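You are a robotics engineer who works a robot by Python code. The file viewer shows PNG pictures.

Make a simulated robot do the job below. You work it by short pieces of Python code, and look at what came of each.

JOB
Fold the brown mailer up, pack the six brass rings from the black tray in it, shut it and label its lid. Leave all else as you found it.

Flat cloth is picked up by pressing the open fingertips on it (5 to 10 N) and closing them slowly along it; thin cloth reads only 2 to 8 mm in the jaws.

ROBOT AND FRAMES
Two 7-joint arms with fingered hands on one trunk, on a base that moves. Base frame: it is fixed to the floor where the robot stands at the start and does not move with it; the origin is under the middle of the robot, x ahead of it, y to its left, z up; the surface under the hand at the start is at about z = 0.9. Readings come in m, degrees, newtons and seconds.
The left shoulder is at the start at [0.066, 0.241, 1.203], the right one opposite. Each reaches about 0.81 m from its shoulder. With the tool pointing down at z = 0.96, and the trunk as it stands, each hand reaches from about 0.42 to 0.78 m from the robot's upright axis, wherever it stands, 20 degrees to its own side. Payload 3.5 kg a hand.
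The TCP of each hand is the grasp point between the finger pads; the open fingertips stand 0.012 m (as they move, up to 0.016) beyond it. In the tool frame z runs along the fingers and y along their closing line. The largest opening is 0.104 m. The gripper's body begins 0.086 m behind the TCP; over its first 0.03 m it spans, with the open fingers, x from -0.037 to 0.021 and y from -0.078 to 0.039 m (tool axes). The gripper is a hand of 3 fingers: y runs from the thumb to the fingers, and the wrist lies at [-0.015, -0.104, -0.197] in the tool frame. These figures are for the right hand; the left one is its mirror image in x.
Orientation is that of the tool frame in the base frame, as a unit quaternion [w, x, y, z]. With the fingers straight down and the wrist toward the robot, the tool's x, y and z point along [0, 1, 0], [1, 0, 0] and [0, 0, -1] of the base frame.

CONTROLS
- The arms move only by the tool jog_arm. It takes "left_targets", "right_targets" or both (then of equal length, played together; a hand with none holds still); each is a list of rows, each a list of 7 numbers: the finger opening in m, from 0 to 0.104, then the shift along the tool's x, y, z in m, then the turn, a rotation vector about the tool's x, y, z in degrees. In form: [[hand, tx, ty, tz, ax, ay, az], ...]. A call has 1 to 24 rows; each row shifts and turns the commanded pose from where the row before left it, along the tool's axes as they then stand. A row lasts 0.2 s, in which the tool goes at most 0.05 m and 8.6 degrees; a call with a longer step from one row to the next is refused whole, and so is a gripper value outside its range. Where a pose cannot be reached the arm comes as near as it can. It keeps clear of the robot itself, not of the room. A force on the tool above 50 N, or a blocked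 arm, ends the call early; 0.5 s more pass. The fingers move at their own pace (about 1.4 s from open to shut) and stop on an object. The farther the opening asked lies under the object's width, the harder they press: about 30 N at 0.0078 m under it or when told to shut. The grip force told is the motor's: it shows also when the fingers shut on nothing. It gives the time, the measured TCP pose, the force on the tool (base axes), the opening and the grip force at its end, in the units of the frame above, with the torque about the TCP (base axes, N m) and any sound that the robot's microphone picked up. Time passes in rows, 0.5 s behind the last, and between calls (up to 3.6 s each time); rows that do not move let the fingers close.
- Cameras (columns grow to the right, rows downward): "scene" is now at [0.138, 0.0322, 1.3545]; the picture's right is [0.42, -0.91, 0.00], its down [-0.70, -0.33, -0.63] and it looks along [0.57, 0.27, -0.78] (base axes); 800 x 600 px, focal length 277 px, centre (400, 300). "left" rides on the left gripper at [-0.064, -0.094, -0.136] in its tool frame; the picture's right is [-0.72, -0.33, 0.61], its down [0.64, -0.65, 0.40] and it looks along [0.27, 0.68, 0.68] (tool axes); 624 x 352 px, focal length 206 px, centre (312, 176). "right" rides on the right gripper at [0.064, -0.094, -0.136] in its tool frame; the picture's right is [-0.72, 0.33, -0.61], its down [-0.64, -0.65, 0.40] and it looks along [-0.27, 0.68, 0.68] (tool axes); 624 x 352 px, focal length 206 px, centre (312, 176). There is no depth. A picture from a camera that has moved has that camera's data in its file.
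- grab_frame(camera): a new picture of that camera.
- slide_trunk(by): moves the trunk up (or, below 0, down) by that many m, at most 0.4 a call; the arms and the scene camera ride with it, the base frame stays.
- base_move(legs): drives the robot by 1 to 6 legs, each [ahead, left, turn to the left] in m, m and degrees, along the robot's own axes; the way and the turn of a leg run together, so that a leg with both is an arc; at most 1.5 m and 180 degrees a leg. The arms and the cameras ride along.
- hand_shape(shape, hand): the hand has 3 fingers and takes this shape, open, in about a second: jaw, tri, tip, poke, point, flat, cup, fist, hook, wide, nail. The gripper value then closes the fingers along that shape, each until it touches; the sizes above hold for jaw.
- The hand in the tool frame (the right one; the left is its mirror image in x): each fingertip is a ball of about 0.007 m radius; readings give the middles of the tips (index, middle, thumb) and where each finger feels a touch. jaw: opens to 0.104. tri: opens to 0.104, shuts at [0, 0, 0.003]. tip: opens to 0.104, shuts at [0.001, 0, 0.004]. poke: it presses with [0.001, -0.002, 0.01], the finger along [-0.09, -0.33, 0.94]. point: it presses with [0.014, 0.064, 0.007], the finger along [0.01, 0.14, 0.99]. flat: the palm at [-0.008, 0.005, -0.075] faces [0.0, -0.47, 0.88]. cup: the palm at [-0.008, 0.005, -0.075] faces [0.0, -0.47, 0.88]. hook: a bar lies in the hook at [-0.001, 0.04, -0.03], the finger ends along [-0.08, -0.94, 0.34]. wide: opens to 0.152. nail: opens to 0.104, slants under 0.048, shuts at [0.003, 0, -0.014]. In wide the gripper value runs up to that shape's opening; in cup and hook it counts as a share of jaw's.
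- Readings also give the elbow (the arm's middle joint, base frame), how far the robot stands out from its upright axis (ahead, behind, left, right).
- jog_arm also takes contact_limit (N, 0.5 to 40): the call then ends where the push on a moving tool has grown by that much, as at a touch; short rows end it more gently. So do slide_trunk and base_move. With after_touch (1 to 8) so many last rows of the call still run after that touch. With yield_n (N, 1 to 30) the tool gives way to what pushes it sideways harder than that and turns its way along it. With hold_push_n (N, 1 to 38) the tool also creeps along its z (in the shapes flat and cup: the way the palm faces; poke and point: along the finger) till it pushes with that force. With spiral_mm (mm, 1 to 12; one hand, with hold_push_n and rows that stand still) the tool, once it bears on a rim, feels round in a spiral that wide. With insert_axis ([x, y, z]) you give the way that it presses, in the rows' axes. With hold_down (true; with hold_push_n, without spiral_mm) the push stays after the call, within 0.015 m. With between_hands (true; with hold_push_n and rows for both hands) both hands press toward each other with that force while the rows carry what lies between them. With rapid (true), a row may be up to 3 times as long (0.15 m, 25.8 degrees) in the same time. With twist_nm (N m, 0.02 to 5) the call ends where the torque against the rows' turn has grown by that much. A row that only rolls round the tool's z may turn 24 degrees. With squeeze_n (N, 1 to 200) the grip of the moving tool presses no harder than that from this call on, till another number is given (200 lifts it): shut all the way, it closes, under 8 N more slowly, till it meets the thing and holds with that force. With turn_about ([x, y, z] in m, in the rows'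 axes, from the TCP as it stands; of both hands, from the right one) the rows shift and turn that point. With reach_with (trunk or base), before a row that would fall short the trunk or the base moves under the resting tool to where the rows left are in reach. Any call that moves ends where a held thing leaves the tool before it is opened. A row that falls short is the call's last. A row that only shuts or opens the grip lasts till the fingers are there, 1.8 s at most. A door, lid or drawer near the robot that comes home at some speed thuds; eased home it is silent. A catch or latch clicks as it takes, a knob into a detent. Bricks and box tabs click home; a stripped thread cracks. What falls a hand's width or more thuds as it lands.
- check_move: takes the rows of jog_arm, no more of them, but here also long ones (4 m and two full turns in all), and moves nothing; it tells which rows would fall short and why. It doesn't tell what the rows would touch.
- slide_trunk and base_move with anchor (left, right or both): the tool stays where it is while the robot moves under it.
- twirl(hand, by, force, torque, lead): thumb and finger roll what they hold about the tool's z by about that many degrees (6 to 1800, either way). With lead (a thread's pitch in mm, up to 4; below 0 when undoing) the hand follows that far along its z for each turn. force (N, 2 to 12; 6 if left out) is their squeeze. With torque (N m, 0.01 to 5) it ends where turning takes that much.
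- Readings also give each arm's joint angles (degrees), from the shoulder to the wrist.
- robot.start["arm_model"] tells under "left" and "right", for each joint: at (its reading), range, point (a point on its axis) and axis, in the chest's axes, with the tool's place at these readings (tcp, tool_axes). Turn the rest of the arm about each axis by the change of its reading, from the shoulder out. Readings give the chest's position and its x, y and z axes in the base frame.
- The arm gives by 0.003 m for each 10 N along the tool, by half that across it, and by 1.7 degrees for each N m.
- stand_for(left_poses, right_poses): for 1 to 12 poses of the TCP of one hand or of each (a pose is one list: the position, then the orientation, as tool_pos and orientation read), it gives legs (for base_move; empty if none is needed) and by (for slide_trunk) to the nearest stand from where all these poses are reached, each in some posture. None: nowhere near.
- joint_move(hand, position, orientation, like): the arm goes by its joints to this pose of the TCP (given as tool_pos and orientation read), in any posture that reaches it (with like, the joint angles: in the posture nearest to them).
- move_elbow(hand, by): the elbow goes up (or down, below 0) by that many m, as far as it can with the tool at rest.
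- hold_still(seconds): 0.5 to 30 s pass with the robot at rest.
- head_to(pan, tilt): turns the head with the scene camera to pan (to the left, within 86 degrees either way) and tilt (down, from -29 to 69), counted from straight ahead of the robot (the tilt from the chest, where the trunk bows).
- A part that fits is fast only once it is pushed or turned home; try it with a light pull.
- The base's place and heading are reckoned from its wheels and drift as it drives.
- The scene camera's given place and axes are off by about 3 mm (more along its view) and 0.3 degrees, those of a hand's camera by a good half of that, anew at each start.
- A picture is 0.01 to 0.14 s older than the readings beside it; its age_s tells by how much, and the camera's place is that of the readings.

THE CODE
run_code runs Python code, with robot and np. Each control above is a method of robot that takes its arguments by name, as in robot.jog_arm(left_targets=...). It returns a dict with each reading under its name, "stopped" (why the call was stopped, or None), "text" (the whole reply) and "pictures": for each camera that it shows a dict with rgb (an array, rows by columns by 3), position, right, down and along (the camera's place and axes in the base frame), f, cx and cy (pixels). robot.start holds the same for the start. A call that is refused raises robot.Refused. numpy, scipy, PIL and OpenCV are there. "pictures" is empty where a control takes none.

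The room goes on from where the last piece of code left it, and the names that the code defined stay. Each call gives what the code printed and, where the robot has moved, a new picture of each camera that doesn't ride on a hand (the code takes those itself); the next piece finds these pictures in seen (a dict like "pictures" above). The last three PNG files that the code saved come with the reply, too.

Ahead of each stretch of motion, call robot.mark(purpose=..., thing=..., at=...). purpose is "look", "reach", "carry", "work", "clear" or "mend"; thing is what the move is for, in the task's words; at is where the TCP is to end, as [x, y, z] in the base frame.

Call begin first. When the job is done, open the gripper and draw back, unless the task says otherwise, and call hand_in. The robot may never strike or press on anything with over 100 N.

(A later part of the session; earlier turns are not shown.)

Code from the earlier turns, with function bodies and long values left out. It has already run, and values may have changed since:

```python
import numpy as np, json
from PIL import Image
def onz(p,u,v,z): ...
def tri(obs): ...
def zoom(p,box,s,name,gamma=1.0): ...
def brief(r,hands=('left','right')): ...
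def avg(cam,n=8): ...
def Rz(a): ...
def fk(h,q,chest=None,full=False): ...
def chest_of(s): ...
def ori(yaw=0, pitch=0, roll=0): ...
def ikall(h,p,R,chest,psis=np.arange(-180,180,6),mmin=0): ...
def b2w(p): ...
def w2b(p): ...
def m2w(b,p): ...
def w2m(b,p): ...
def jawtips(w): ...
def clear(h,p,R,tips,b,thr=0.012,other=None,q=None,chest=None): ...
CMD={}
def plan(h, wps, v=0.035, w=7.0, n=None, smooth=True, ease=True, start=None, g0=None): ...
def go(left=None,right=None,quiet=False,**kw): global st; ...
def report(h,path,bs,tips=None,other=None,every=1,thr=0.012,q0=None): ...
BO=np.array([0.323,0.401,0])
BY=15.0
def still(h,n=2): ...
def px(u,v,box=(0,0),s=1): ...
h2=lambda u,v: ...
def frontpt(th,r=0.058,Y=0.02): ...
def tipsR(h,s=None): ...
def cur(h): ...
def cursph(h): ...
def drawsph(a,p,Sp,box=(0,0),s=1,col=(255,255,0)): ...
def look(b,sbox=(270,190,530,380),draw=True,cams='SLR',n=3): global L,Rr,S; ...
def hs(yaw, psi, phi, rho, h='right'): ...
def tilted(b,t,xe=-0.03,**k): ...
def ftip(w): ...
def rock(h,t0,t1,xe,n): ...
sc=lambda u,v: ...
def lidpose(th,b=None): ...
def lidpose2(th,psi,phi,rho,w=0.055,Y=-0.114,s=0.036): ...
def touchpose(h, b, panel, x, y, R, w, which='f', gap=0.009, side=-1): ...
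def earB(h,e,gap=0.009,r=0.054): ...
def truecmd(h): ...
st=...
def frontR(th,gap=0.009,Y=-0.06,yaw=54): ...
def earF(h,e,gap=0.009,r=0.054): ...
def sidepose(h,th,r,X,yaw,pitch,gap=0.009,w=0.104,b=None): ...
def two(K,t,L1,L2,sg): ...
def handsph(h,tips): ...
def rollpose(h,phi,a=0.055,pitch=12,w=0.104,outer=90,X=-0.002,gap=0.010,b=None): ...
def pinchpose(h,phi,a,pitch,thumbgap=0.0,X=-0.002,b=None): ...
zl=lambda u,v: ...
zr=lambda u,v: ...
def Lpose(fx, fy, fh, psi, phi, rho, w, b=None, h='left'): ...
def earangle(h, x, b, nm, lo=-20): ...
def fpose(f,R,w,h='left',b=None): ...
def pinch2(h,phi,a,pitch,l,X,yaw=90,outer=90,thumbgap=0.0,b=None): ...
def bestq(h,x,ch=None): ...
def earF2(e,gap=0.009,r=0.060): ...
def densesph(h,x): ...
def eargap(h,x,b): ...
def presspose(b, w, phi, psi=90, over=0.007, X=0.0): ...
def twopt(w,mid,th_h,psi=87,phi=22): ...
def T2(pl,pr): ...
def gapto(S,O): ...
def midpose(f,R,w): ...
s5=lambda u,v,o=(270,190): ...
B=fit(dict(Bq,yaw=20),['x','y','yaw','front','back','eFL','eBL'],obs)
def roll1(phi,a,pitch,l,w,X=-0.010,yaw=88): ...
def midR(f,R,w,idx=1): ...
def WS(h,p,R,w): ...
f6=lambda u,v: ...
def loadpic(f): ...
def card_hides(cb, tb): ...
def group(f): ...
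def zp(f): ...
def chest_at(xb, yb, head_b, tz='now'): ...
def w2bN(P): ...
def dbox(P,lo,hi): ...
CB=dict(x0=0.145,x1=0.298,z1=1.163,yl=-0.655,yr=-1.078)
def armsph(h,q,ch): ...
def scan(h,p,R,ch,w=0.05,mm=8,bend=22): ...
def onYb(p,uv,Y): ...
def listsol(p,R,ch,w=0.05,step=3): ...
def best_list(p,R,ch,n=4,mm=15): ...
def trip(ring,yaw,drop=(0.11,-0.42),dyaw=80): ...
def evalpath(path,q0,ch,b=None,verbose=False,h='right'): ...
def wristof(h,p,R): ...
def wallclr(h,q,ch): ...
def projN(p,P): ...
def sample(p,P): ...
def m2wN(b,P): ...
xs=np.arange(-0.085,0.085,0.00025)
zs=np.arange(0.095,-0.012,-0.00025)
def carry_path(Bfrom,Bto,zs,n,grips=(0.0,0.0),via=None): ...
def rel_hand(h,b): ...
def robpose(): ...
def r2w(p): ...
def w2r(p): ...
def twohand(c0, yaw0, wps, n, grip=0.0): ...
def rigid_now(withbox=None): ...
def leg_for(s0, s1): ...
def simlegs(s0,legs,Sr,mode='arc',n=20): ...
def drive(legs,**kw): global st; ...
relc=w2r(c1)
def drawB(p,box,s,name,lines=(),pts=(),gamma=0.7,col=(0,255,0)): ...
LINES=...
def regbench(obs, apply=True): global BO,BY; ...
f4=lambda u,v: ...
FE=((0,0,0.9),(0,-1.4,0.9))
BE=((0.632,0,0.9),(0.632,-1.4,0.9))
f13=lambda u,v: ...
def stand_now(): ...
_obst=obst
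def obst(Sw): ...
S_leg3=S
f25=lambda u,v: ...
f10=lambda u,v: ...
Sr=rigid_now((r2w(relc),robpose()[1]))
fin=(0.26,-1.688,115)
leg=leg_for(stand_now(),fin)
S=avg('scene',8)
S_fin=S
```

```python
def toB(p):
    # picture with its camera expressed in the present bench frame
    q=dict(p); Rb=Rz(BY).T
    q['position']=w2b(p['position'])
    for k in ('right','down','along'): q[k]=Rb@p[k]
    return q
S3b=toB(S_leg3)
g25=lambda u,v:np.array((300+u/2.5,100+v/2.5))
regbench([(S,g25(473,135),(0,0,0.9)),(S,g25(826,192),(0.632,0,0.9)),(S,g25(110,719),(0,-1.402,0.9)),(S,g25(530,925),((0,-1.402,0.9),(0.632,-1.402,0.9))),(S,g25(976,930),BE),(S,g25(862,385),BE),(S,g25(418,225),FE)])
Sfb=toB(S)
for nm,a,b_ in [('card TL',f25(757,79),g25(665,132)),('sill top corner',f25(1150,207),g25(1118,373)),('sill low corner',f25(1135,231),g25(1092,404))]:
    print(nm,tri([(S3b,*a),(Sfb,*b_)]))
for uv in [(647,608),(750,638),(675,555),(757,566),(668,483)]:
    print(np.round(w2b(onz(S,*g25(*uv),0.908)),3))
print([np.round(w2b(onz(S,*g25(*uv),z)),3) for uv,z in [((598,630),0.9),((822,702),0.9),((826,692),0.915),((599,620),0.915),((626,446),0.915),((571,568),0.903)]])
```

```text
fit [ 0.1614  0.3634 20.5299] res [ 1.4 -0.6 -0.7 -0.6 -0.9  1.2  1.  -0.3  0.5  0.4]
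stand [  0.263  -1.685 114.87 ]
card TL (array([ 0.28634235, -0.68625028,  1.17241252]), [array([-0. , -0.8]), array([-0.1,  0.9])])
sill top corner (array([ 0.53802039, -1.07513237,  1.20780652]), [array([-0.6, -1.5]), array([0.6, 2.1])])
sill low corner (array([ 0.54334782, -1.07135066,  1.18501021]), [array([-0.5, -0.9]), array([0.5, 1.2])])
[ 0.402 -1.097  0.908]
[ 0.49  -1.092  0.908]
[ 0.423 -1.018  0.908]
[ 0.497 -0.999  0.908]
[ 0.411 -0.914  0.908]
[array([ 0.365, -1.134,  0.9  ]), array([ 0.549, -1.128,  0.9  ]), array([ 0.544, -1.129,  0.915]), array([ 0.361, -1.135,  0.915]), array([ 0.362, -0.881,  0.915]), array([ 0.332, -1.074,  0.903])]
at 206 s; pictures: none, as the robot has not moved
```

```python
CB.update(x1=0.293,z1=1.168)
def obst(Sw):
    o=_obst(Sw); o['wall']+=0.03
    o['sill']=float((dbox(w2bN(Sw[:,:3]),[0.535,-1.075,1.175],[0.7,0.6,2.5])-Sw[:,3]).min()); return o
truecmd('left'); truecmd('right')
hd=robpose()[1]
# box pose from the hands
mid=(CMD['left'][0]+CMD['right'][0])/2; dv=CMD['left'][0]-CMD['right'][0]
yawb=np.degrees(np.arctan2(-dv[0],dv[1])); c0=mid-Rz(yawb)@np.array([0.015,-0.0008,0.052]); print(np.round(w2b(c0),3),yawb-BY,np.linalg.norm(dv))
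cT=b2w([0.135,-1.28,0.899]); yT=BY+112
P=twohand(c0,yawb,[(cT+[0,0,0.022],yT),(cT,yT)],7)
for h in P:
    w_,mm,qq=evalpath(P[h],st[h+'_joint angles'],chest_of(st),h=h); print(h,w_,mm,np.round(qq[-1]))
wt=cT+Rz(yT)@np.array([[0.078,-0.179,0.2],[0.078,-0.179,0.14],[0.078,-0.106,0.3]]).T.T[0]; print(np.round(w2b(wt),3))
robot.mark(purpose='carry',thing='brown mailer',at=list(map(float,P['right'][-1][0])))
r=go(left=P['left'],right=P['right'])
B.update(x=cT[0],y=cT[1],yaw=yT)
```

```text
[ 0.089 -1.276  0.946] 115.07415724425586 0.23897170731090903
left (0.238, 'card') 22 [  96.   29. -124.   94.  -60.   24.  136.]
right (0.042, 'wall') 41 [ 39.  44. -44. 101.  78. -70. -42.]
[ 0.272 -1.141  1.099]
t 208.2 stopped None
  left [0.6402, -0.8561, 0.9524] [-0.001, 0.329, 0.944, 0.002] F [0.8, -0.6, -0.3] w 0.008 gf 20.0 q [96.6, 28.6, -125.2, 93.7, -58.7, 23.7, 135.5] elb [0.5152, -1.1596, 1.3038]
  right [0.815, -0.6951, 0.9506] [0.0, 0.882, -0.471, 0.001] F [-0.1, 0.1, -0.1] w 0.0032 gf 20.2 q [41.4, 45.7, -48.0, 100.6, 80.7, -66.7, -42.0] elb [1.17, -0.67, 1.139]
   left_touch : [[-0.0045, 0.0047, 0.0023], [0.0108, 0.0082, 0.0022], [-0.0012, -0.0041, 0.0021]]
   right_touch : [[0.0053, 0.0013, 0.0039], [-0.0129, 0.0028, 0.0037], [0.0, -0.0076, 0.003]]
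   left joints allow a turn about the tool's z of : [340.0, -10.0]
   right joints allow a turn about the tool's z of : [120.0, -150.0]
   stops so far : 1, the hardest at 50 N
   err mm left [1.1 1.1 1.6] 0.2
   err mm right [-0.2  0.5 -0.6] 0.3
at 208 s; pictures: scene
```

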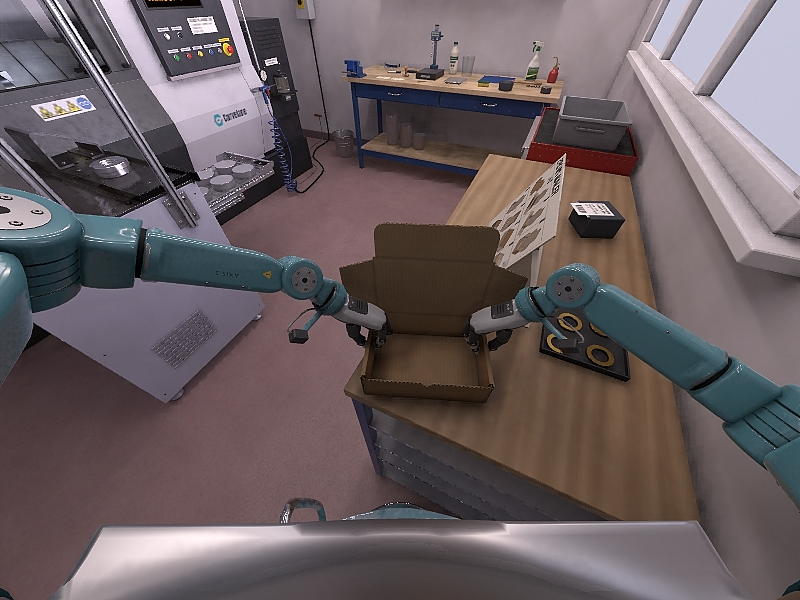

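```python
Xb=Rz(yT)@np.array([1,0,0.]); Yb=Rz(yT)@np.array([0,1,0.]); Zu=np.array([0,0,1.])
pl0,Rl0=CMD['left']; print(np.round(w2m(B,pl0),4))
RLp=ori(yT-90,0,0)
pup=pl0+0.003*Yb-0.008*Xb; pup[2]=0.999
pathL=[(pl0,Rl0,0.024)]+plan('left',[(pup-0.003*Yb-0.004*Zu,RLp,0.024)],n=3,g0=0.024)+[(pup,RLp,0.0),(pup,RLp,0.0)]
robot.mark(purpose='work',thing='brown mailer (left ledge)',at=list(map(float,pup-0.008*Zu)))
r=go(left=pathL)
print(r.get('heard'),r['left_fingertips'])
r=go(left=[(pup-k*Zu,RLp,0.0) for k in (0.006,0.012,0.018,0.024)],contact_limit=20)
p,R=cur('left'); print(r.get('heard'))
for t in r['left_fingertips']: print('tip',np.round(w2m(B,p+R@np.array(t)),4))
for t in r.get('left_touch') or []:
    if t is not None: print('touch',np.round(w2m(B,p+R@np.array(t)),4))
Rr=avg('right',8)
G=np.stack([np.meshgrid(xs,zs)[0],np.full((len(zs),len(xs)),0.111),np.meshgrid(xs,zs)[1]],-1)
im=sample(Rr,m2wN(B,G)); im=(255*(np.clip(im,0,255)/im.max())**0.5).astype(np.uint8).copy()
Image.fromarray(im).resize((1020,642),Image.BICUBIC).save('z0.png')
```

```text
[0.015  0.1187 0.0508]
t 210.8 stopped None
  left [0.643, -0.8637, 1.0002] [0.003, 0.402, 0.915, 0.001] F [-0.6, -0.5, 0.7] w 0.0022 gf 0.0 q [99.1, 31.7, -118.8, 95.1, -54.2, 35.7, 126.4] elb [0.5111, -1.1733, 1.3163]
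   right_touch : [[0.0052, 0.001, 0.0037], [-0.0127, 0.0032, 0.0043], [-0.0002, -0.0083, 0.0016]]
   left joints allow a turn about the tool's z of : [320.0, -20.0]
   stops so far : 1, the hardest at 50 N
   err mm left [0.7 1.4 1.2] 0.4
None [[-0.0057, 0.01, 0.0041], [0.0116, 0.0069, 0.0035], [-0.0004, -0.0104, 0.0031]]
t 212.3 stopped stopped in row 4 (left hand): the force on the tool changed by as much as was asked; the commanded pose now lies on the row's line, as far along as the tool got
  left [0.6431, -0.8637, 0.9919] [0.001, 0.401, 0.916, 0.003] F [-1.2, 1.1, 3.0] w 0.0 gf 19.8 q [98.1, 31.4, -119.0, 94.7, -54.6, 34.7, 126.1] elb [0.5135, -1.1703, 1.3113]
   right_touch : [[0.0053, 0.0013, 0.004], [-0.0134, 0.0031, 0.0036], [-0.0009, -0.008, 0.0015]]
   left joints allow a turn about the tool's z of : [330.0, -20.0]
   stops so far : 1, the hardest at 50 N
   stopped in row 4 (left hand) : the force on the tool changed by as much as was asked; the commanded pose now lies on the row's line, as far along as the tool got
   err mm left [0. 0. 0.] 0.0
None
tip [-0.0011  0.1178  0.0889]
tip [0.0184 0.1182 0.0885]
tip [0.0082 0.1211 0.0907]
at 212 s; pictures: scene, z0.png
```

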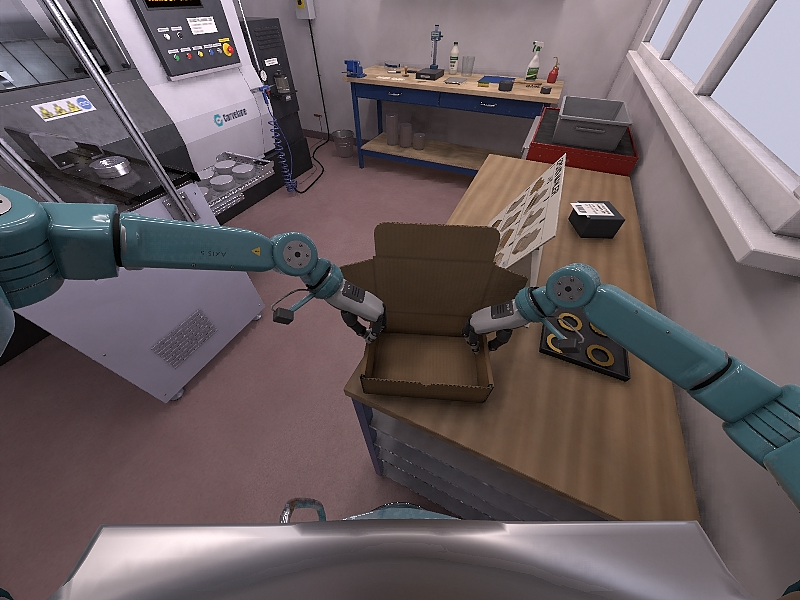

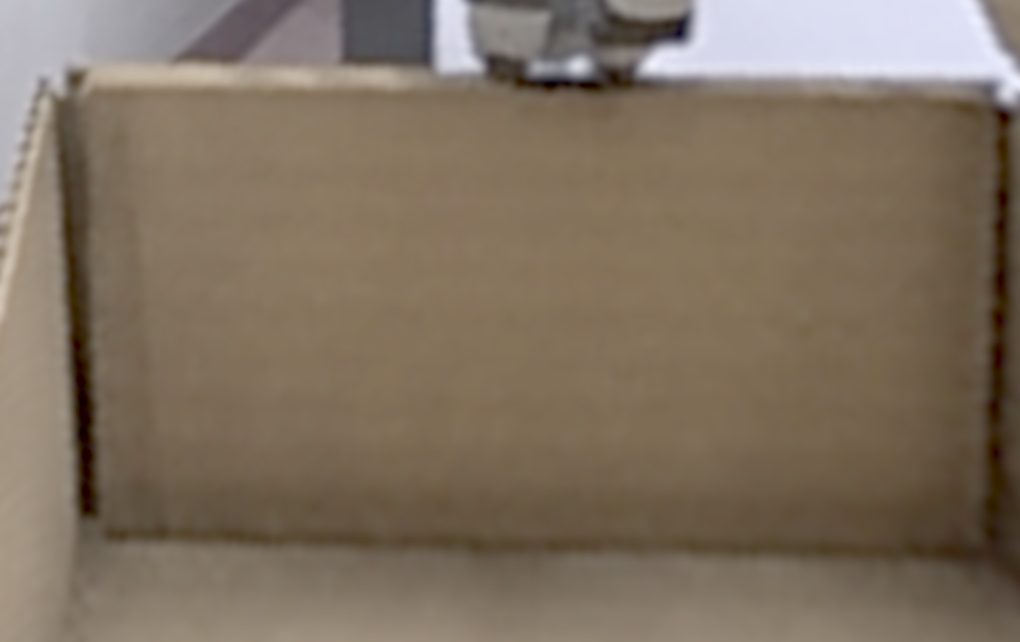

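```python
def b2wN(P): return P@Rz(BY).T+np.array(BO)
def orthoB(p,xr,yr,z,res=0.00025,gamma=0.6):
    # picture up = +Y_b, right = +X_b
    X,Y=np.meshgrid(np.arange(xr[0],xr[1],res),np.arange(yr[1],yr[0],-res))
    im=sample(p,b2wN(np.stack([X,Y,np.full_like(X,z)],-1)))
    return (255*(np.clip(im,0,255)/255)**gamma).astype(np.uint8)
im=orthoB(S_fin,(0.33,0.58),(-1.16,-0.86),0.908)
Image.fromarray(im).save('z0.png')
zoom(S_fin,(530,265,640,390),9,'z1.png',0.6)
```

```text
at 212 s; pictures: z0.png, z1.png
```

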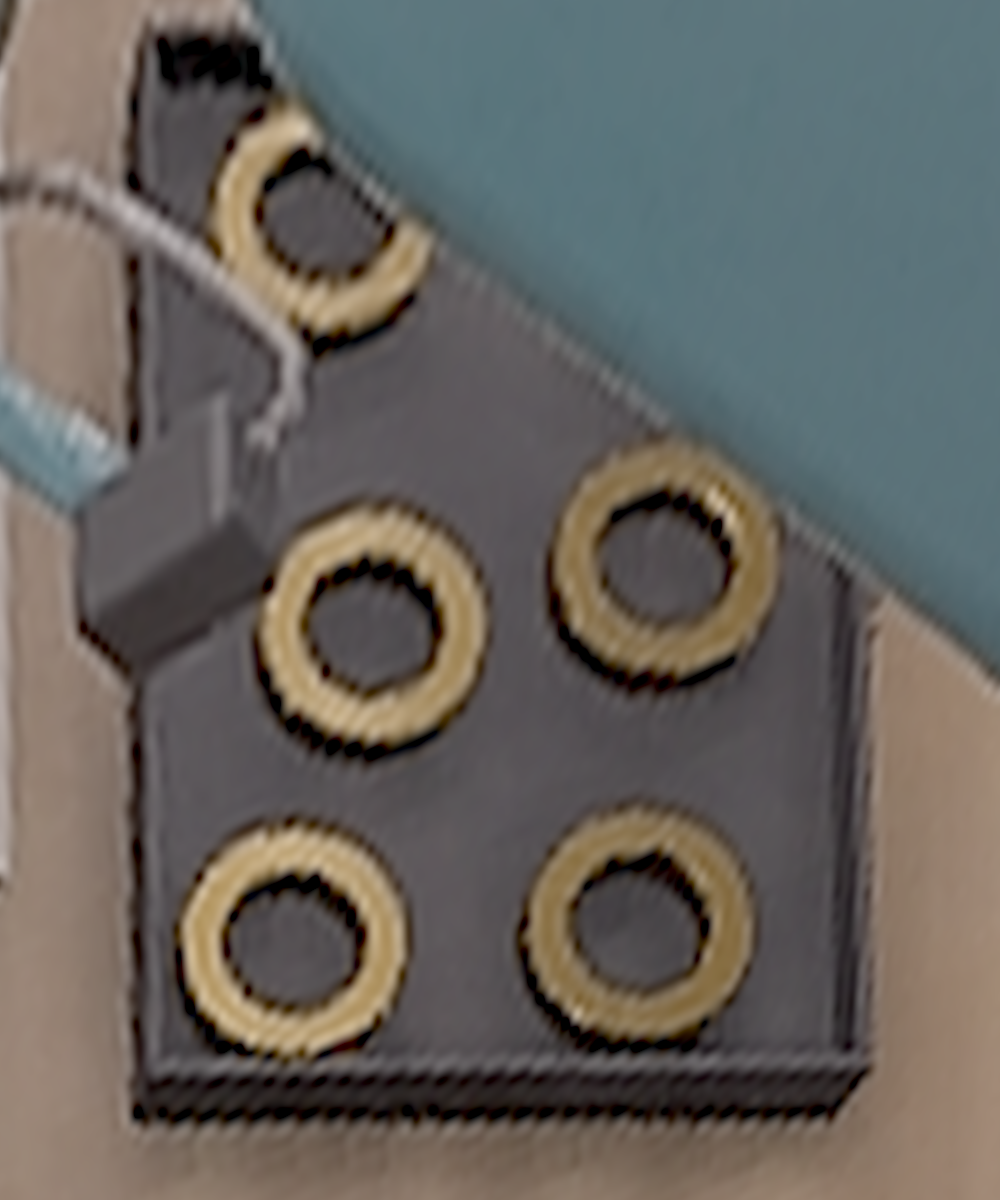

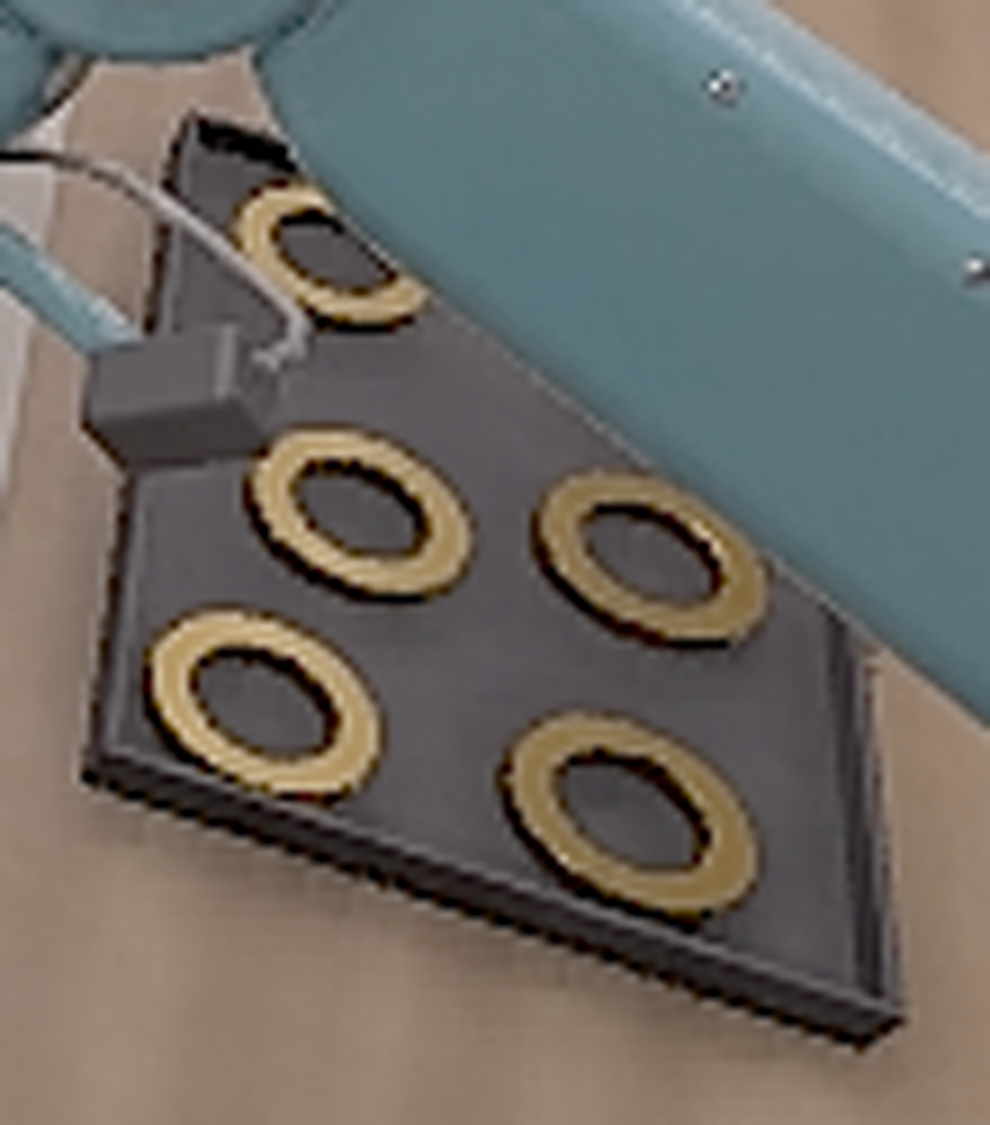

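```python
truecmd('left'); truecmd('right')
pr0,Rr0=CMD['right']; pl0,Rl0=CMD['left']
pview=b2w([0.385,-1.16,1.02]); Rview=ori(BY+108,0,0)
print(np.round(w2m(B,pview),3))
pathR=[(pr0,Rr0,0.028)]+plan('right',[(pr0+0.03*Zu,ori(yT+86,0,7),0.028),(m2w(B,[0.008,-0.128,0.108]),ori(yT+76,0,5),0.028),(m2w(B,[0.0,-0.20,0.122]),ori(yT+36,0,2),0.028),(pview,Rview,0.028)],w=7.5,g0=0.028)
ppark=m2w(B,[-0.005,0.205,0.135])
pathL=plan('left',[(pl0+0.02*Zu+0.004*Yb,Rl0,0.02),(ppark,ori(yT-80,0,-8),0.03)],n=6)
print(len(pathR))
report('right',pathR,B,thr=0.012); report('left',pathL,B,thr=0.012)
print(evalpath(pathR,st['right_joint angles'],chest_of(st))[:2])
```

```text
[ 0.018 -0.277  0.12 ]
14
0 ([41, 45, -47, 101, 80, -67, -42], 43) ['arm-wall:4', 'wrist-card:6', 'fing-eBR:8', 'fing-oR:11', 'fing-iR:4']
1 ([42, 46, -46, 103, 81, -69, -38], 40) ['arm-wall:1', 'wrist-card:9', 'fing-eBR:8', 'fing-oR:11', 'fing-lR:9', 'fing-iR:4']
2 ([43, 49, -44, 110, 78, -69, -28], 34) ['arm-wall:-11', 'fing-lR:11', 'fing-iR:11']
3 ([39, 52, -40, 115, 74, -69, -18], 28) ['arm-wall:-27']
4 ([38, 56, -40, 119, 71, -66, -9], 24) ['arm-wall:-45']
5 ([36, 60, -40, 122, 67, -64, 0], 21) ['arm-wall:-61']
6 ([35, 63, -39, 125, 63, -62, 8], 19) ['arm-wall:-76']
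7 ([34, 67, -40, 127, 59, -61, 18], 17) ['arm-wall:-87']
8 ([30, 68, -36, 128, 55, -62, 25], 15) ['arm-wall:-94']
9 ([27, 68, -33, 129, 50, -65, 33], 14) ['arm-wall:-98']
10 ([25, 69, -31, 130, 47, -67, 40], 14) ['arm-wall:-101']
11 ([24, 69, -30, 130, 43, -70, 47], 14) ['arm-wall:-103']
12 ([24, 69, -30, 129, 40, -73, 53], 15) ['arm-wall:-102']
13 ([24, 69, -30, 128, 39, -74, 56], 15) ['arm-wall:-102']
0 ([101, 32, -120, 96, -52, 35, 125], 26) ['fing-lL:12', 'fing-iL:12']
1 ([103, 34, -121, 98, -54, 34, 130], 26) []
2 ([108, 36, -125, 102, -54, 31, 134], 21) []
3 ([110, 40, -127, 106, -57, 29, 139], 20) []
4 ([110, 46, -126, 109, -64, 30, 145], 21) []
5 ([111, 48, -127, 110, -65, 30, 146], 19) []
((-0.068, 'wall'), 14)
at 212 s; pictures: scene
```

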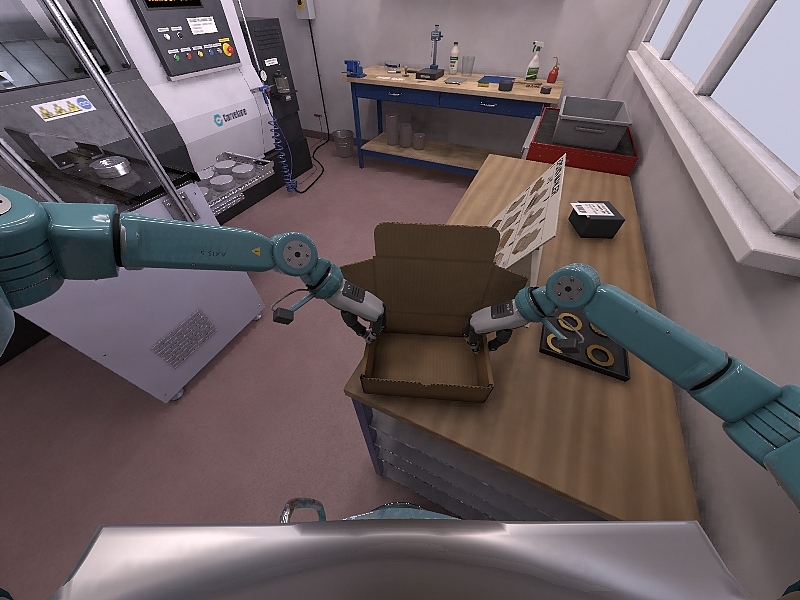

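```python
ch=chest_of(st)
def fam(p,R,ch,h='right',sgn=-1):
    for psi,q,m in ikall(h,p,R,ch):
        if psi%18 or m<5 or q[5]*sgn<0 or q[1]>100: continue
        A_=armsph(h,q,ch); o=obst(A_); el=w2b(fk(h,q,ch,True)[2][3])
        print('  ',int(psi),np.round(q).astype(int).tolist(),round(m),'wall',round(o['wall'],3),'sill',round(o['sill'],3),'elb',np.round(el,2))
for nm,p,R in [('now',*cur('right')),('mid',b2w([0.31,-1.225,1.02]),ori(BY+135,0,0)),('mid2',b2w([0.39,-1.14,0.97]),ori(BY+115,0,0)),('R2',b2w([0.485,-1.07,0.91]),ori(BY+105,0,0)),('box',b2w([0.135,-1.28,0.92]),ori(BY+130,0,0))]:
    print(nm); fam(p,R,ch)
```

```text
now
   18 [24, 16, -7, 101, 54, -100, -56] 15 wall 0.138 sill 0.192 elb [ 0.48 -1.4   1.04]
   36 [27, 29, -20, 101, 65, -88, -49] 27 wall 0.088 sill 0.185 elb [ 0.53 -1.37  1.07]
   54 [35, 40, -37, 101, 75, -74, -44] 41 wall 0.051 sill 0.17 elb [ 0.57 -1.34  1.11]
   72 [49, 49, -59, 101, 85, -60, -41] 43 wall 0.031 sill 0.152 elb [ 0.59 -1.31  1.16]
   90 [69, 53, -87, 101, 96, -46, -41] 43 wall 0.03 sill 0.138 elb [ 0.59 -1.28  1.22]
   108 [90, 51, -116, 101, 112, -32, -47] 31 wall 0.048 sill 0.129 elb [ 0.57 -1.26  1.28]
   126 [106, 42, -139, 101, 140, -20, -66] 8 wall 0.083 sill 0.127 elb [ 0.54 -1.25  1.33]
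mid
   0 [13, 2, 9, 134, 19, -109, -18] 6 wall 0.155 sill 0.222 elb [ 0.45 -1.47  1.01]
   18 [11, 18, 1, 134, 29, -102, -2] 10 wall 0.098 sill 0.222 elb [ 0.52 -1.45  1.02]
   36 [12, 34, -8, 134, 37, -93, 13] 10 wall 0.033 sill 0.222 elb [ 0.59 -1.42  1.06]
   54 [17, 49, -19, 134, 42, -82, 26] 10 wall -0.016 sill 0.217 elb [ 0.64 -1.38  1.11]
   72 [31, 63, -40, 134, 44, -70, 39] 10 wall -0.044 sill 0.207 elb [ 0.66 -1.35  1.18]
   90 [68, 72, -82, 134, 44, -58, 52] 10 wall -0.049 sill 0.198 elb [ 0.67 -1.33  1.26]
   108 [112, 67, -132, 134, 40, -47, 68] 10 wall -0.03 sill 0.187 elb [ 0.65 -1.31  1.33]
mid2
   -18 [20, -8, 31, 119, 4, -96, -31] 15 wall 0.155 sill 0.143 elb [ 0.39 -1.46  1.02]
   0 [13, 5, 21, 119, 14, -94, -16] 21 wall 0.154 sill 0.143 elb [ 0.47 -1.46  1.01]
   18 [9, 19, 12, 119, 22, -89, 0] 25 wall 0.082 sill 0.143 elb [ 0.54 -1.45  1.03]
   36 [7, 34, 2, 119, 30, -82, 14] 25 wall 0.019 sill 0.143 elb [ 0.6  -1.43  1.06]
   54 [8, 49, -8, 119, 35, -73, 28] 25 wall -0.031 sill 0.143 elb [ 0.65 -1.41  1.11]
   72 [15, 63, -25, 119, 38, -64, 42] 25 wall -0.061 sill 0.143 elb [ 0.68 -1.38  1.17]
   90 [44, 74, -62, 119, 39, -54, 56] 25 wall -0.069 sill 0.143 elb [ 0.69 -1.35  1.23]
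   108 [100, 73, -126, 119, 36, -44, 73] 21 wall -0.054 sill 0.142 elb [ 0.67 -1.33  1.3 ]
R2
   -126 [96, -2, 132, 96, -40, -54, -115] 15 wall 0.105 sill 0.081 elb [ 0.35 -1.27  1.3 ]
   -108 [85, -10, 119, 96, -35, -63, -102] 13 wall 0.105 sill 0.081 elb [ 0.32 -1.29  1.25]
   -90 [73, -14, 103, 96, -29, -70, -89] 9 wall 0.105 sill 0.081 elb [ 0.3  -1.31  1.19]
   -72 [60, -16, 87, 96, -21, -76, -76] 7 wall 0.105 sill 0.081 elb [ 0.31 -1.34  1.14]
   -54 [46, -13, 72, 96, -12, -80, -63] 10 wall 0.105 sill 0.081 elb [ 0.34 -1.37  1.09]
   -36 [35, -8, 57, 96, -3, -82, -49] 15 wall 0.105 sill 0.081 elb [ 0.38 -1.4   1.05]
   -18 [25, 1, 44, 96, 7, -81, -35] 24 wall 0.106 sill 0.081 elb [ 0.43 -1.42  1.03]
   0 [17, 11, 32, 96, 16, -79, -21] 34 wall 0.106 sill 0.081 elb [ 0.49 -1.43  1.02]
   18 [11, 22, 21, 96, 24, -74, -8] 41 wall 0.069 sill 0.081 elb [ 0.55 -1.44  1.03]
   36 [7, 35, 10, 96, 31, -67, 5] 48 wall 0.014 sill 0.081 elb [ 0.61 -1.43  1.06]
   54 [6, 48, -2, 96, 37, -60, 18] 48 wall -0.031 sill 0.081 elb [ 0.65 -1.42  1.1 ]
   72 [10, 60, -17, 96, 41, -51, 31] 48 wall -0.06 sill 0.081 elb [ 0.68 -1.4   1.15]
   90 [26, 71, -45, 96, 43, -42, 45] 48 wall -0.072 sill 0.081 elb [ 0.69 -1.37  1.21]
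   108 [70, 76, -100, 96, 40, -32, 63] 47 wall -0.065 sill 0.081 elb [ 0.68 -1.34  1.26]
box
   -18 [3, -18, -16, 113, -15, -79, -6] 5 wall 0.155 sill 0.394 elb [ 0.36 -1.56  1.02]
   0 [8, -4, -26, 113, -8, -83, 9] 19 wall 0.155 sill 0.392 elb [ 0.41 -1.51  1.01]
   18 [16, 8, -37, 113, -1, -84, 25] 31 wall 0.155 sill 0.365 elb [ 0.45 -1.46  1.01]
   36 [26, 19, -50, 113, 7, -83, 40] 31 wall 0.141 sill 0.307 elb [ 0.48 -1.4   1.04]
   54 [39, 26, -66, 113, 14, -80, 56] 31 wall 0.129 sill 0.24 elb [ 0.49 -1.34  1.08]
   72 [55, 30, -84, 113, 20, -76, 71] 31 wall 0.133 sill 0.183 elb [ 0.49 -1.29  1.14]
   90 [72, 29, -103, 113, 24, -70, 86] 31 wall 0.152 sill 0.154 elb [ 0.47 -1.26  1.2 ]
   108 [87, 24, -121, 113, 27, -63, 101] 26 wall 0.155 sill 0.155 elb [ 0.43 -1.25  1.26]
   126 [99, 15, -136, 113, 28, -56, 117] 11 wall 0.155 sill 0.183 elb [ 0.39 -1.25  1.31]
at 212 s; pictures: none, as the robot has not moved
```

```python
def worstwall(p,R,ch):
    v=[(obst(armsph('right',q,ch))['wall'],obst(armsph('right',q,ch))['sill'],q[3]) for psi,q,m in ikall('right',p,R,ch) if -30<=psi<=130 and q[5]<0 and m>0 and q[1]<110]
    return (round(min(x[0] for x in v),3),round(min(x[1] for x in v),3),int(v[0][2])) if v else None
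for stand in [(0.18,-1.685,115),(0.16,-1.685,115),(0.17,-1.685,121),(0.15,-1.685,121)]:
    ch=chest_at(*stand)
    print(stand,[worstwall(b2w(p),ori(BY+y,0,0),ch) for p,y in [([0.31,-1.225,1.02],120),([0.39,-1.14,0.97],105),([0.485,-1.07,0.91],95),([0.495,-1.02,0.91],85),([0.41,-0.937,0.91],90),([0.495,-0.94,0.91],70),([0.135,-1.28,0.92],125)]])
```

```text
(0.18, -1.685, 115) [(-0.018, 0.228, 139), (-0.022, 0.159, 119), (-0.011, 0.088, 93), (0.016, 0.056, 80), (0.111, 0.066, 53), (0.093, 0.033, 51), (0.134, 0.16, 125)]
(0.16, -1.685, 115) [(-0.01, 0.234, 139), (-0.009, 0.159, 118), (0.004, 0.088, 91), (0.031, 0.057, 78), (0.124, 0.07, 52), (0.108, 0.037, 49), (0.133, 0.164, 127)]
(0.17, -1.685, 121) [(-0.012, 0.23, 143), (-0.011, 0.159, 122), (0.0, 0.088, 95), (0.024, 0.057, 84), (0.106, 0.063, 61), (0.09, 0.031, 58), (0.134, 0.15, 131)]
(0.15, -1.685, 121) [(-0.001, 0.239, 143), (0.003, 0.159, 121), (0.017, 0.088, 93), (0.04, 0.058, 81), (0.119, 0.067, 60), (0.106, 0.035, 56), (0.133, 0.155, 133)]
at 212 s; pictures: none, as the robot has not moved
```

```python
def psirange(p,R,ch):
    ok=[int(psi) for psi,q,m in ikall('right',p,R,ch) if -60<=psi<=130 and q[5]<0 and q[1]<110 and m>5 and q[5]>-100 and obst(armsph('right',q,ch))['wall']>0.045]
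    fl=[int(q[3]) for psi,q,m in ikall('right',p,R,ch)][:1]
    if not ok: return None,fl
    ok=sorted(set(ok)); hi=ok[0]
    while hi+6 in ok: hi+=6
    return (ok[0],hi),fl
KEY=[([0.30,-1.225,1.01],140,5),([0.38,-1.15,0.97],120,3),([0.485,-1.07,0.91],100,0),([0.41,-0.937,0.91],95,0),([0.495,-0.94,0.91],75,0),([0.135,-1.28,0.92],135,0)]
for tz in [1.3055,1.35]:
  for stand in [(0.263,-1.685,115),(0.20,-1.685,115),(0.15,-1.685,115),(0.15,-1.685,108),(0.15,-1.71,115)]:
    ch=chest_at(*stand,tz)
    print(tz,stand,[psirange(b2w(p),ori(BY+y,pt,0),ch) for p,y,pt in KEY])
```

```text
1.3055 (0.263, -1.685, 115) [((6, 30), [133]), ((-30, 24), [120]), ((-60, 24), [97]), ((-60, 126), [53]), ((-60, 60), [56]), ((-18, 126), [113])]
1.3055 (0.2, -1.685, 115) [((12, 36), [134]), ((-18, 36), [120]), ((-60, 42), [93]), ((-60, 126), [53]), ((-60, 126), [53]), ((-18, 126), [122])]
1.3055 (0.15, -1.685, 115) [((18, 48), [133]), ((-6, 54), [117]), ((-60, 60), [88]), ((-60, 126), [50]), ((-60, 126), [47]), ((-18, 120), [128])]
1.3055 (0.15, -1.685, 108) [((12, 48), [129]), ((-12, 48), [112]), ((-60, 54), [83]), ((-60, 126), [34]), ((-60, 126), [31]), ((-18, 126), [122])]
1.3055 (0.15, -1.71, 115) [((18, 54), [128]), ((-12, 54), [111]), ((-60, 66), [81]), ((-60, 126), [32]), ((-60, 126), [27]), ((-18, 120), [124])]
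1.35 (0.263, -1.685, 115) [((-18, 24), [126]), ((-24, 24), [113]), ((-60, 24), [87]), ((-60, 126), [34]), ((-60, 126), [39]), ((-18, 126), [104])]
1.35 (0.2, -1.685, 115) [((-6, 42), [128]), ((-36, 42), [112]), ((-60, 48), [84]), ((-60, 126), [34]), ((-60, 126), [34]), ((-18, 126), [113])]
1.35 (0.15, -1.685, 115) [((6, 54), [127]), ((-60, 54), [110]), ((-60, 66), [79]), ((-60, 126), [29]), ((-60, 126), [22]), ((-18, 120), [119])]
1.35 (0.15, -1.685, 108) [((0, 48), [122]), ((-42, 54), [105]), ((-60, 66), [73]), (None, []), (None, []), ((-18, 126), [113])]
1.35 (0.15, -1.71, 115) [((0, 54), [122]), ((-60, 60), [104]), ((-60, 84), [71]), (None, []), (None, []), ((-18, 126), [115])]
at 212 s; pictures: none, as the robot has not moved
```

```python
pl0,Rl0=CMD['left']
pl1=pl0+0.028*Zu-0.035*Xb+0.01*Yb
robot.mark(purpose='clear',thing='brown mailer (left ledge)',at=list(map(float,pl1)))
r=go(left=plan('left',[(pl0+0.014*Zu-0.005*Xb,Rl0,0.02),(pl1,ori(yT-86,0,-5),0.03)],n=3))
s_=stand_now(); leg=leg_for(s_,(0.163,-1.688,s_[2])); print(np.round(leg,3))
pR_before=cur('right')[0].copy()
robot.mark(purpose='reach',thing='brass rings',at=list(map(float,pview)))
r=drive([leg],anchor='right'); brief(r)
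print(np.round(cur('right')[0]-pR_before,4), np.round(w2b(r['right_elbow']),3))
```

```text
t 213.5 stopped None
  left [0.6607, -0.8983, 1.0189] [-0.003, 0.332, 0.943, -0.003] F [-0.4, 0.1, 0.2] w 0.0255 gf 0.1 q [111.7, 34.1, -130.9, 110.8, -63.2, 22.6, 147.6] elb [0.5151, -1.1932, 1.3677]
   right_touch : [[0.0048, 0.0009, 0.0037], [-0.0131, 0.0025, 0.0038], [-0.0006, -0.0078, 0.002]]
   left joints allow a turn about the tool's z of : [340.0, -10.0]
   stops so far : 1, the hardest at 50 N
   err mm left [ 2.2 -0.9  0.7] 0.6
[0.039 0.092 0.   ]
t 216.1 stopped None stand [  0.163  -1.689 115.07 ] None [0.458, 0.24, 0.466, 0.572]
t 216.1 stopped None
  left [0.5672, -0.9372, 1.0186] [-0.002, 0.332, 0.943, -0.003] F [-0.4, -0.8, -0.4] w 0.0278 gf 0.0 q [111.5, 34.1, -130.7, 110.7, -63.0, 22.8, 147.3] elb [0.4221, -1.231, 1.3688]
  right [0.8147, -0.695, 0.9506] [-0.001, 0.882, -0.471, 0.001] F [-0.3, -0.5, 0.4] w 0.0033 gf 20.2 q [31.5, 61.6, -41.2, 104.9, 92.6, -63.3, -54.0] elb [1.1572, -0.7074, 1.1724]
   right_touch : [[0.0046, 0.0008, 0.0046], [-0.0122, 0.0033, 0.0022], [0.0, -0.0086, 0.002]]
   stops so far : 1, the hardest at 50 N
[-0.0003  0.      0.    ] [ 0.557 -1.352  1.172]
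at 216 s; pictures: scene
```

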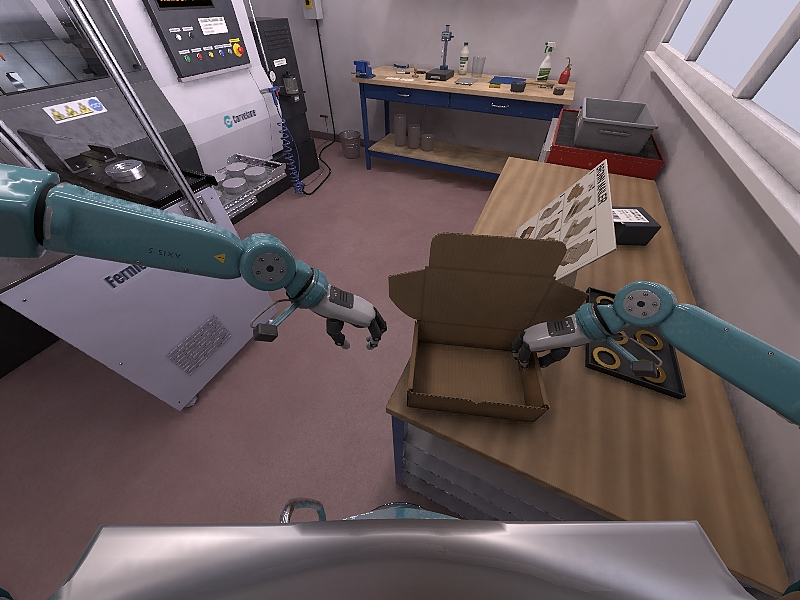

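```python
Rr=avg('right',8)
im=sample(Rr,m2wN(B,G)); im=(255*(np.clip(im,0,255)/im.max())**0.5).astype(np.uint8).copy()
Image.fromarray(im).resize((1020,642),Image.BICUBIC).save('z0.png')
ch=chest_of(st); fam(*cur('right'),ch)
truecmd('right'); pr0,Rr0=CMD['right']
pview=b2w([0.385,-1.15,1.0]); Rview=ori(BY+118,4,0)
def mk_out(pr0,Rr0): return [(pr0,Rr0,0.028)]+plan('right',[(pr0+0.03*Zu,ori(yT+86,0,7),0.028),(m2w(B,[0.008,-0.128,0.102]),ori(yT+78,0,5),0.028),(m2w(B,[0.004,-0.20,0.108]),ori(yT+42,2,2),0.028),(pview,Rview,0.028)],w=7.5,g0=0.028)
pathR=mk_out(pr0,Rr0)
for ps in [30,42]:
    q0=[q for psi,q,m in ikall('right',pr0,Rr0,ch) if psi==ps and q[5]<0 and q[1]<100][0]
    print(ps); evalpath(pathR,q0,ch,B,True)
```

```text
18 [16, 20, 8, 105, 59, -108, -65] 7 wall 0.194 sill 0.193 elb [ 0.43 -1.42  1.04]
   36 [15, 34, -3, 105, 71, -95, -59] 20 wall 0.137 sill 0.193 elb [ 0.48 -1.41  1.07]
   54 [18, 48, -17, 105, 81, -80, -55] 35 wall 0.093 sill 0.187 elb [ 0.53 -1.38  1.11]
   72 [29, 60, -37, 105, 91, -66, -54] 39 wall 0.066 sill 0.176 elb [ 0.55 -1.36  1.16]
   90 [54, 68, -72, 105, 102, -51, -56] 39 wall 0.059 sill 0.166 elb [ 0.56 -1.33  1.22]
   108 [90, 67, -117, 105, 118, -37, -63] 30 wall 0.073 sill 0.16 elb [ 0.55 -1.31  1.28]
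30
[ 0.241 -1.221  0.951] [15, 34, -3, 105, 71, -95, -59] card 0.061 err 0.0001 [ 0.48 -1.41  1.07] ['wrist-card:7', 'fing-eFR:18', 'fing-eBR:9', 'thumb-eBR:15', 'fing-oR:12', 'thumb-oR:12', 'fing-iR:5', 'thumb-iR:19']
[ 0.241 -1.221  0.971] [16, 37, -4, 107, 74, -94, -54] card 0.062 err 0.0001 [ 0.49 -1.4   1.08] ['wrist-card:10', 'fing-eFR:19', 'fing-eBR:8', 'thumb-eBR:15', 'fing-oR:11', 'thumb-oR:12', 'fing-lR:9', 'thumb-lR:15', 'fing-iR:4', 'thumb-iR:19']
[ 0.248 -1.224  1.   ] [15, 39, -1, 113, 74, -94, -46] card 0.082 err 0.0001 [ 0.51 -1.4   1.08] ['fing-eBR:15', 'fing-oR:12', 'fing-lR:9', 'fing-iR:9']
[ 0.261 -1.226  1.004] [11, 40, 4, 117, 73, -93, -40] card 0.103 err 0.0001 [ 0.52 -1.42  1.08] ['fing-eBR:19', 'fing-oR:12', 'fing-lR:12', 'fing-iR:12']
[ 0.276 -1.222  1.006] [6, 40, 9, 119, 71, -91, -36] wall 0.094 err 0.0001 [ 0.53 -1.43  1.08] ['fing-oR:16', 'fing-lR:16', 'fing-iR:20']
[ 0.292 -1.215  1.007] [3, 40, 13, 121, 69, -89, -32] wall 0.087 err 0.0001 [ 0.53 -1.44  1.08] []
[ 0.308 -1.207  1.008] [0, 39, 17, 122, 67, -87, -28] wall 0.081 err 0.0001 [ 0.54 -1.45  1.08] []
[ 0.323 -1.199  1.008] [-3, 39, 20, 122, 64, -85, -24] wall 0.077 err 0.0001 [ 0.54 -1.46  1.08] []
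[ 0.337 -1.191  1.007] [-5, 39, 23, 123, 60, -83, -19] wall 0.074 err 0.0001 [ 0.55 -1.47  1.07] []
[ 0.351 -1.18   1.006] [-6, 38, 24, 123, 57, -82, -14] wall 0.072 err 0.0001 [ 0.55 -1.48  1.07] []
[ 0.365 -1.169  1.004] [-7, 38, 25, 123, 53, -80, -9] wall 0.072 err 0.0001 [ 0.55 -1.48  1.07] []
[ 0.379 -1.156  1.001] [-6, 35, 27, 122, 47, -80, -6] wall 0.081 err 0.0001 [ 0.54 -1.48  1.07] []
[ 0.385 -1.15   1.   ] [-6, 35, 27, 121, 45, -80, -3] wall 0.082 err 0.0001 [ 0.54 -1.48  1.07] []
42
[ 0.241 -1.221  0.951] [16, 39, -7, 105, 74, -90, -57] card 0.061 err 0.0001 [ 0.5  -1.4   1.08] ['wrist-card:7', 'fing-eFR:18', 'fing-eBR:9', 'thumb-eBR:15', 'fing-oR:12', 'thumb-oR:12', 'fing-iR:5', 'thumb-iR:19']
[ 0.241 -1.221  0.971] [17, 40, -6, 107, 75, -91, -53] card 0.062 err 0.0001 [ 0.5  -1.4   1.08] ['wrist-card:10', 'fing-eFR:19', 'fing-eBR:8', 'thumb-eBR:15', 'fing-oR:11', 'thumb-oR:12', 'fing-lR:9', 'thumb-lR:15', 'fing-iR:4', 'thumb-iR:19']
[ 0.248 -1.224  1.   ] [15, 42, -2, 113, 76, -92, -45] card 0.082 err 0.0001 [ 0.51 -1.4   1.09] ['fing-eBR:15', 'fing-oR:12', 'fing-lR:9', 'fing-iR:9']
[ 0.261 -1.226  1.004] [10, 42, 3, 117, 74, -90, -39] wall 0.095 err 0.0001 [ 0.53 -1.41  1.09] ['fing-eBR:19', 'fing-oR:12', 'fing-lR:12', 'fing-iR:12']
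[ 0.276 -1.222  1.006] [6, 42, 8, 119, 72, -88, -35] wall 0.085 err 0.0001 [ 0.53 -1.43  1.09] ['fing-oR:16', 'fing-lR:16', 'fing-iR:20']
[ 0.292 -1.215  1.007] [2, 42, 12, 121, 70, -86, -31] wall 0.077 err 0.0001 [ 0.54 -1.44  1.08] []
[ 0.308 -1.207  1.008] [-1, 42, 16, 122, 68, -85, -27] wall 0.072 err 0.0001 [ 0.55 -1.45  1.08] []
[ 0.323 -1.199  1.008] [-4, 41, 19, 122, 65, -83, -22] wall 0.067 err 0.0001 [ 0.55 -1.46  1.08] []
[ 0.337 -1.191  1.007] [-6, 41, 22, 123, 62, -81, -18] wall 0.064 err 0.0001 [ 0.56 -1.47  1.08] []
[ 0.351 -1.18   1.006] [-7, 40, 24, 123, 58, -79, -13] wall 0.063 err 0.0001 [ 0.56 -1.48  1.08] []
[ 0.365 -1.169  1.004] [-8, 40, 25, 123, 54, -78, -8] wall 0.062 err 0.0001 [ 0.56 -1.48  1.08] []
[ 0.379 -1.156  1.001] [-7, 38, 26, 122, 48, -78, -4] wall 0.072 err 0.0001 [ 0.55 -1.48  1.07] []
[ 0.385 -1.15   1.   ] [-7, 38, 26, 121, 46, -78, -1] wall 0.072 err 0.0001 [ 0.55 -1.48  1.07] []
at 216 s; pictures: scene, z0.png
```

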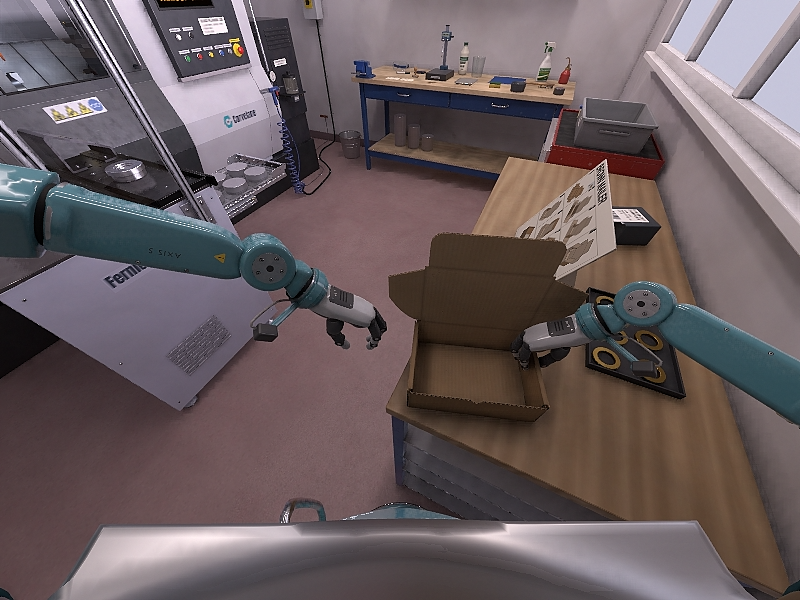

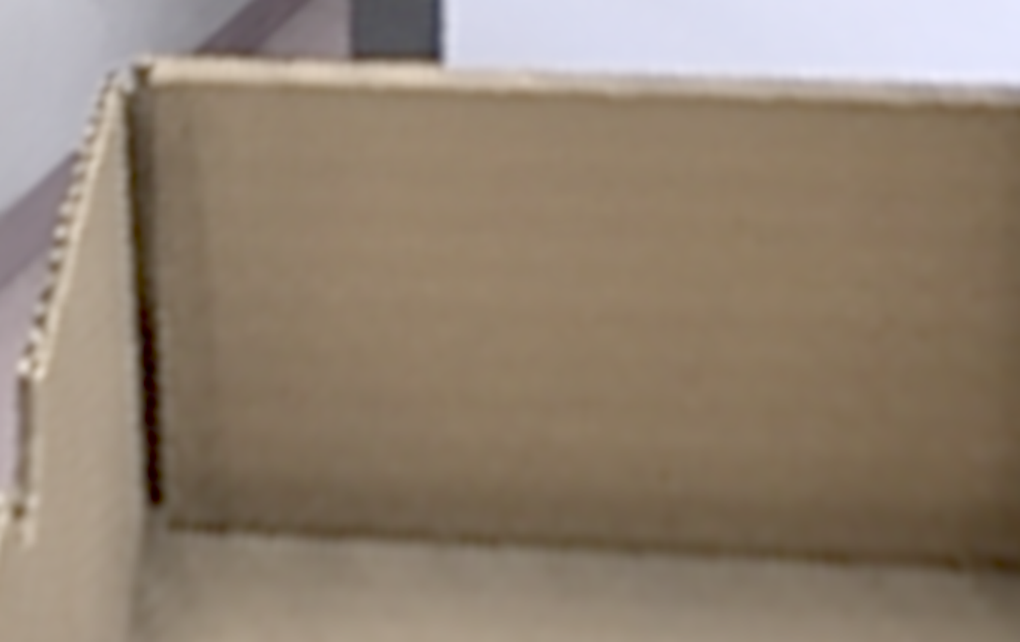

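```python
def envdist(Pw): return {}
try: print(clear('right',pr0,Rr0,jawtips(0.03),B,thr=0.01))
except Exception as e: print('ERR',e)
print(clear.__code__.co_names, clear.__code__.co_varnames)
```

```text
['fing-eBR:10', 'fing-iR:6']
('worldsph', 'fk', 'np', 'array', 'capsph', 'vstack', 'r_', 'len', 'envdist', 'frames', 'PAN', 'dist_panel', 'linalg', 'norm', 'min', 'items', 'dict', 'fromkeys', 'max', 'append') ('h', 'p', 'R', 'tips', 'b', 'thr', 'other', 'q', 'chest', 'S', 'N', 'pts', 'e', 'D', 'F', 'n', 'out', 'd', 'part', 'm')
at 216 s; pictures: none, as the robot has not moved
```

```python
robot.mark(purpose='reach',thing='brass rings',at=list(map(float,pview)))
r=robot.move_elbow(hand='right',by=-0.095); st=r; brief(r,('right',))
print(np.round(w2b(r['right_elbow']),3))
truecmd('right'); pr0,Rr0=CMD['right']
pathR=mk_out(pr0,Rr0)
w_,mm,qq=evalpath(pathR,st['right_joint angles'],chest_of(st)); print(w_,mm)
if w_[0]>0.045:
    r=go(right=pathR); print(np.round(w2b(r['right_elbow']),3), np.round(qq[-1]))
    Rr=avg('right',5); S=avg('scene',5)
    zoom(Rr,(0,0,624,352),2,'z0.png',0.7)
```

```text
t 217.5 stopped None
  right [0.815, -0.6947, 0.9505] [-0.001, 0.881, -0.473, 0.001] F [1.3, -0.9, 1.9] w 0.0033 gf 19.9 q [15.6, 38.7, -7.2, 104.9, 74.1, -89.8, -57.0] elb [1.1221, -0.7718, 1.0764]
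   right_touch : [[0.0088, 0.0012, 0.004], [-0.0115, 0.0018, 0.0028], [0.0024, -0.0076, 0.0035]]
   stops so far : 1, the hardest at 50 N
[ 0.502 -1.4    1.076]
(0.061, 'card') 21
t 221.6 stopped None
  right [0.9242, -0.5765, 1.0004] [-0.017, -0.412, 0.911, 0.032] F [0.1, -0.6, -0.3] w 0.0287 gf 0.0 q [-5.1, 34.5, 27.0, 120.5, 45.3, -80.4, -4.7] elb [1.183, -0.835, 1.0625]
   right joints allow a turn about the tool's z of : [250.0, -190.0]
   stops so far : 1, the hardest at 50 N
   err mm right [-1.   2.1  0.4] 0.3
[ 0.536 -1.481  1.062] [ -7.  38.  26. 121.  46. -78.  -2.]
at 222 s; pictures: scene, z0.png
```

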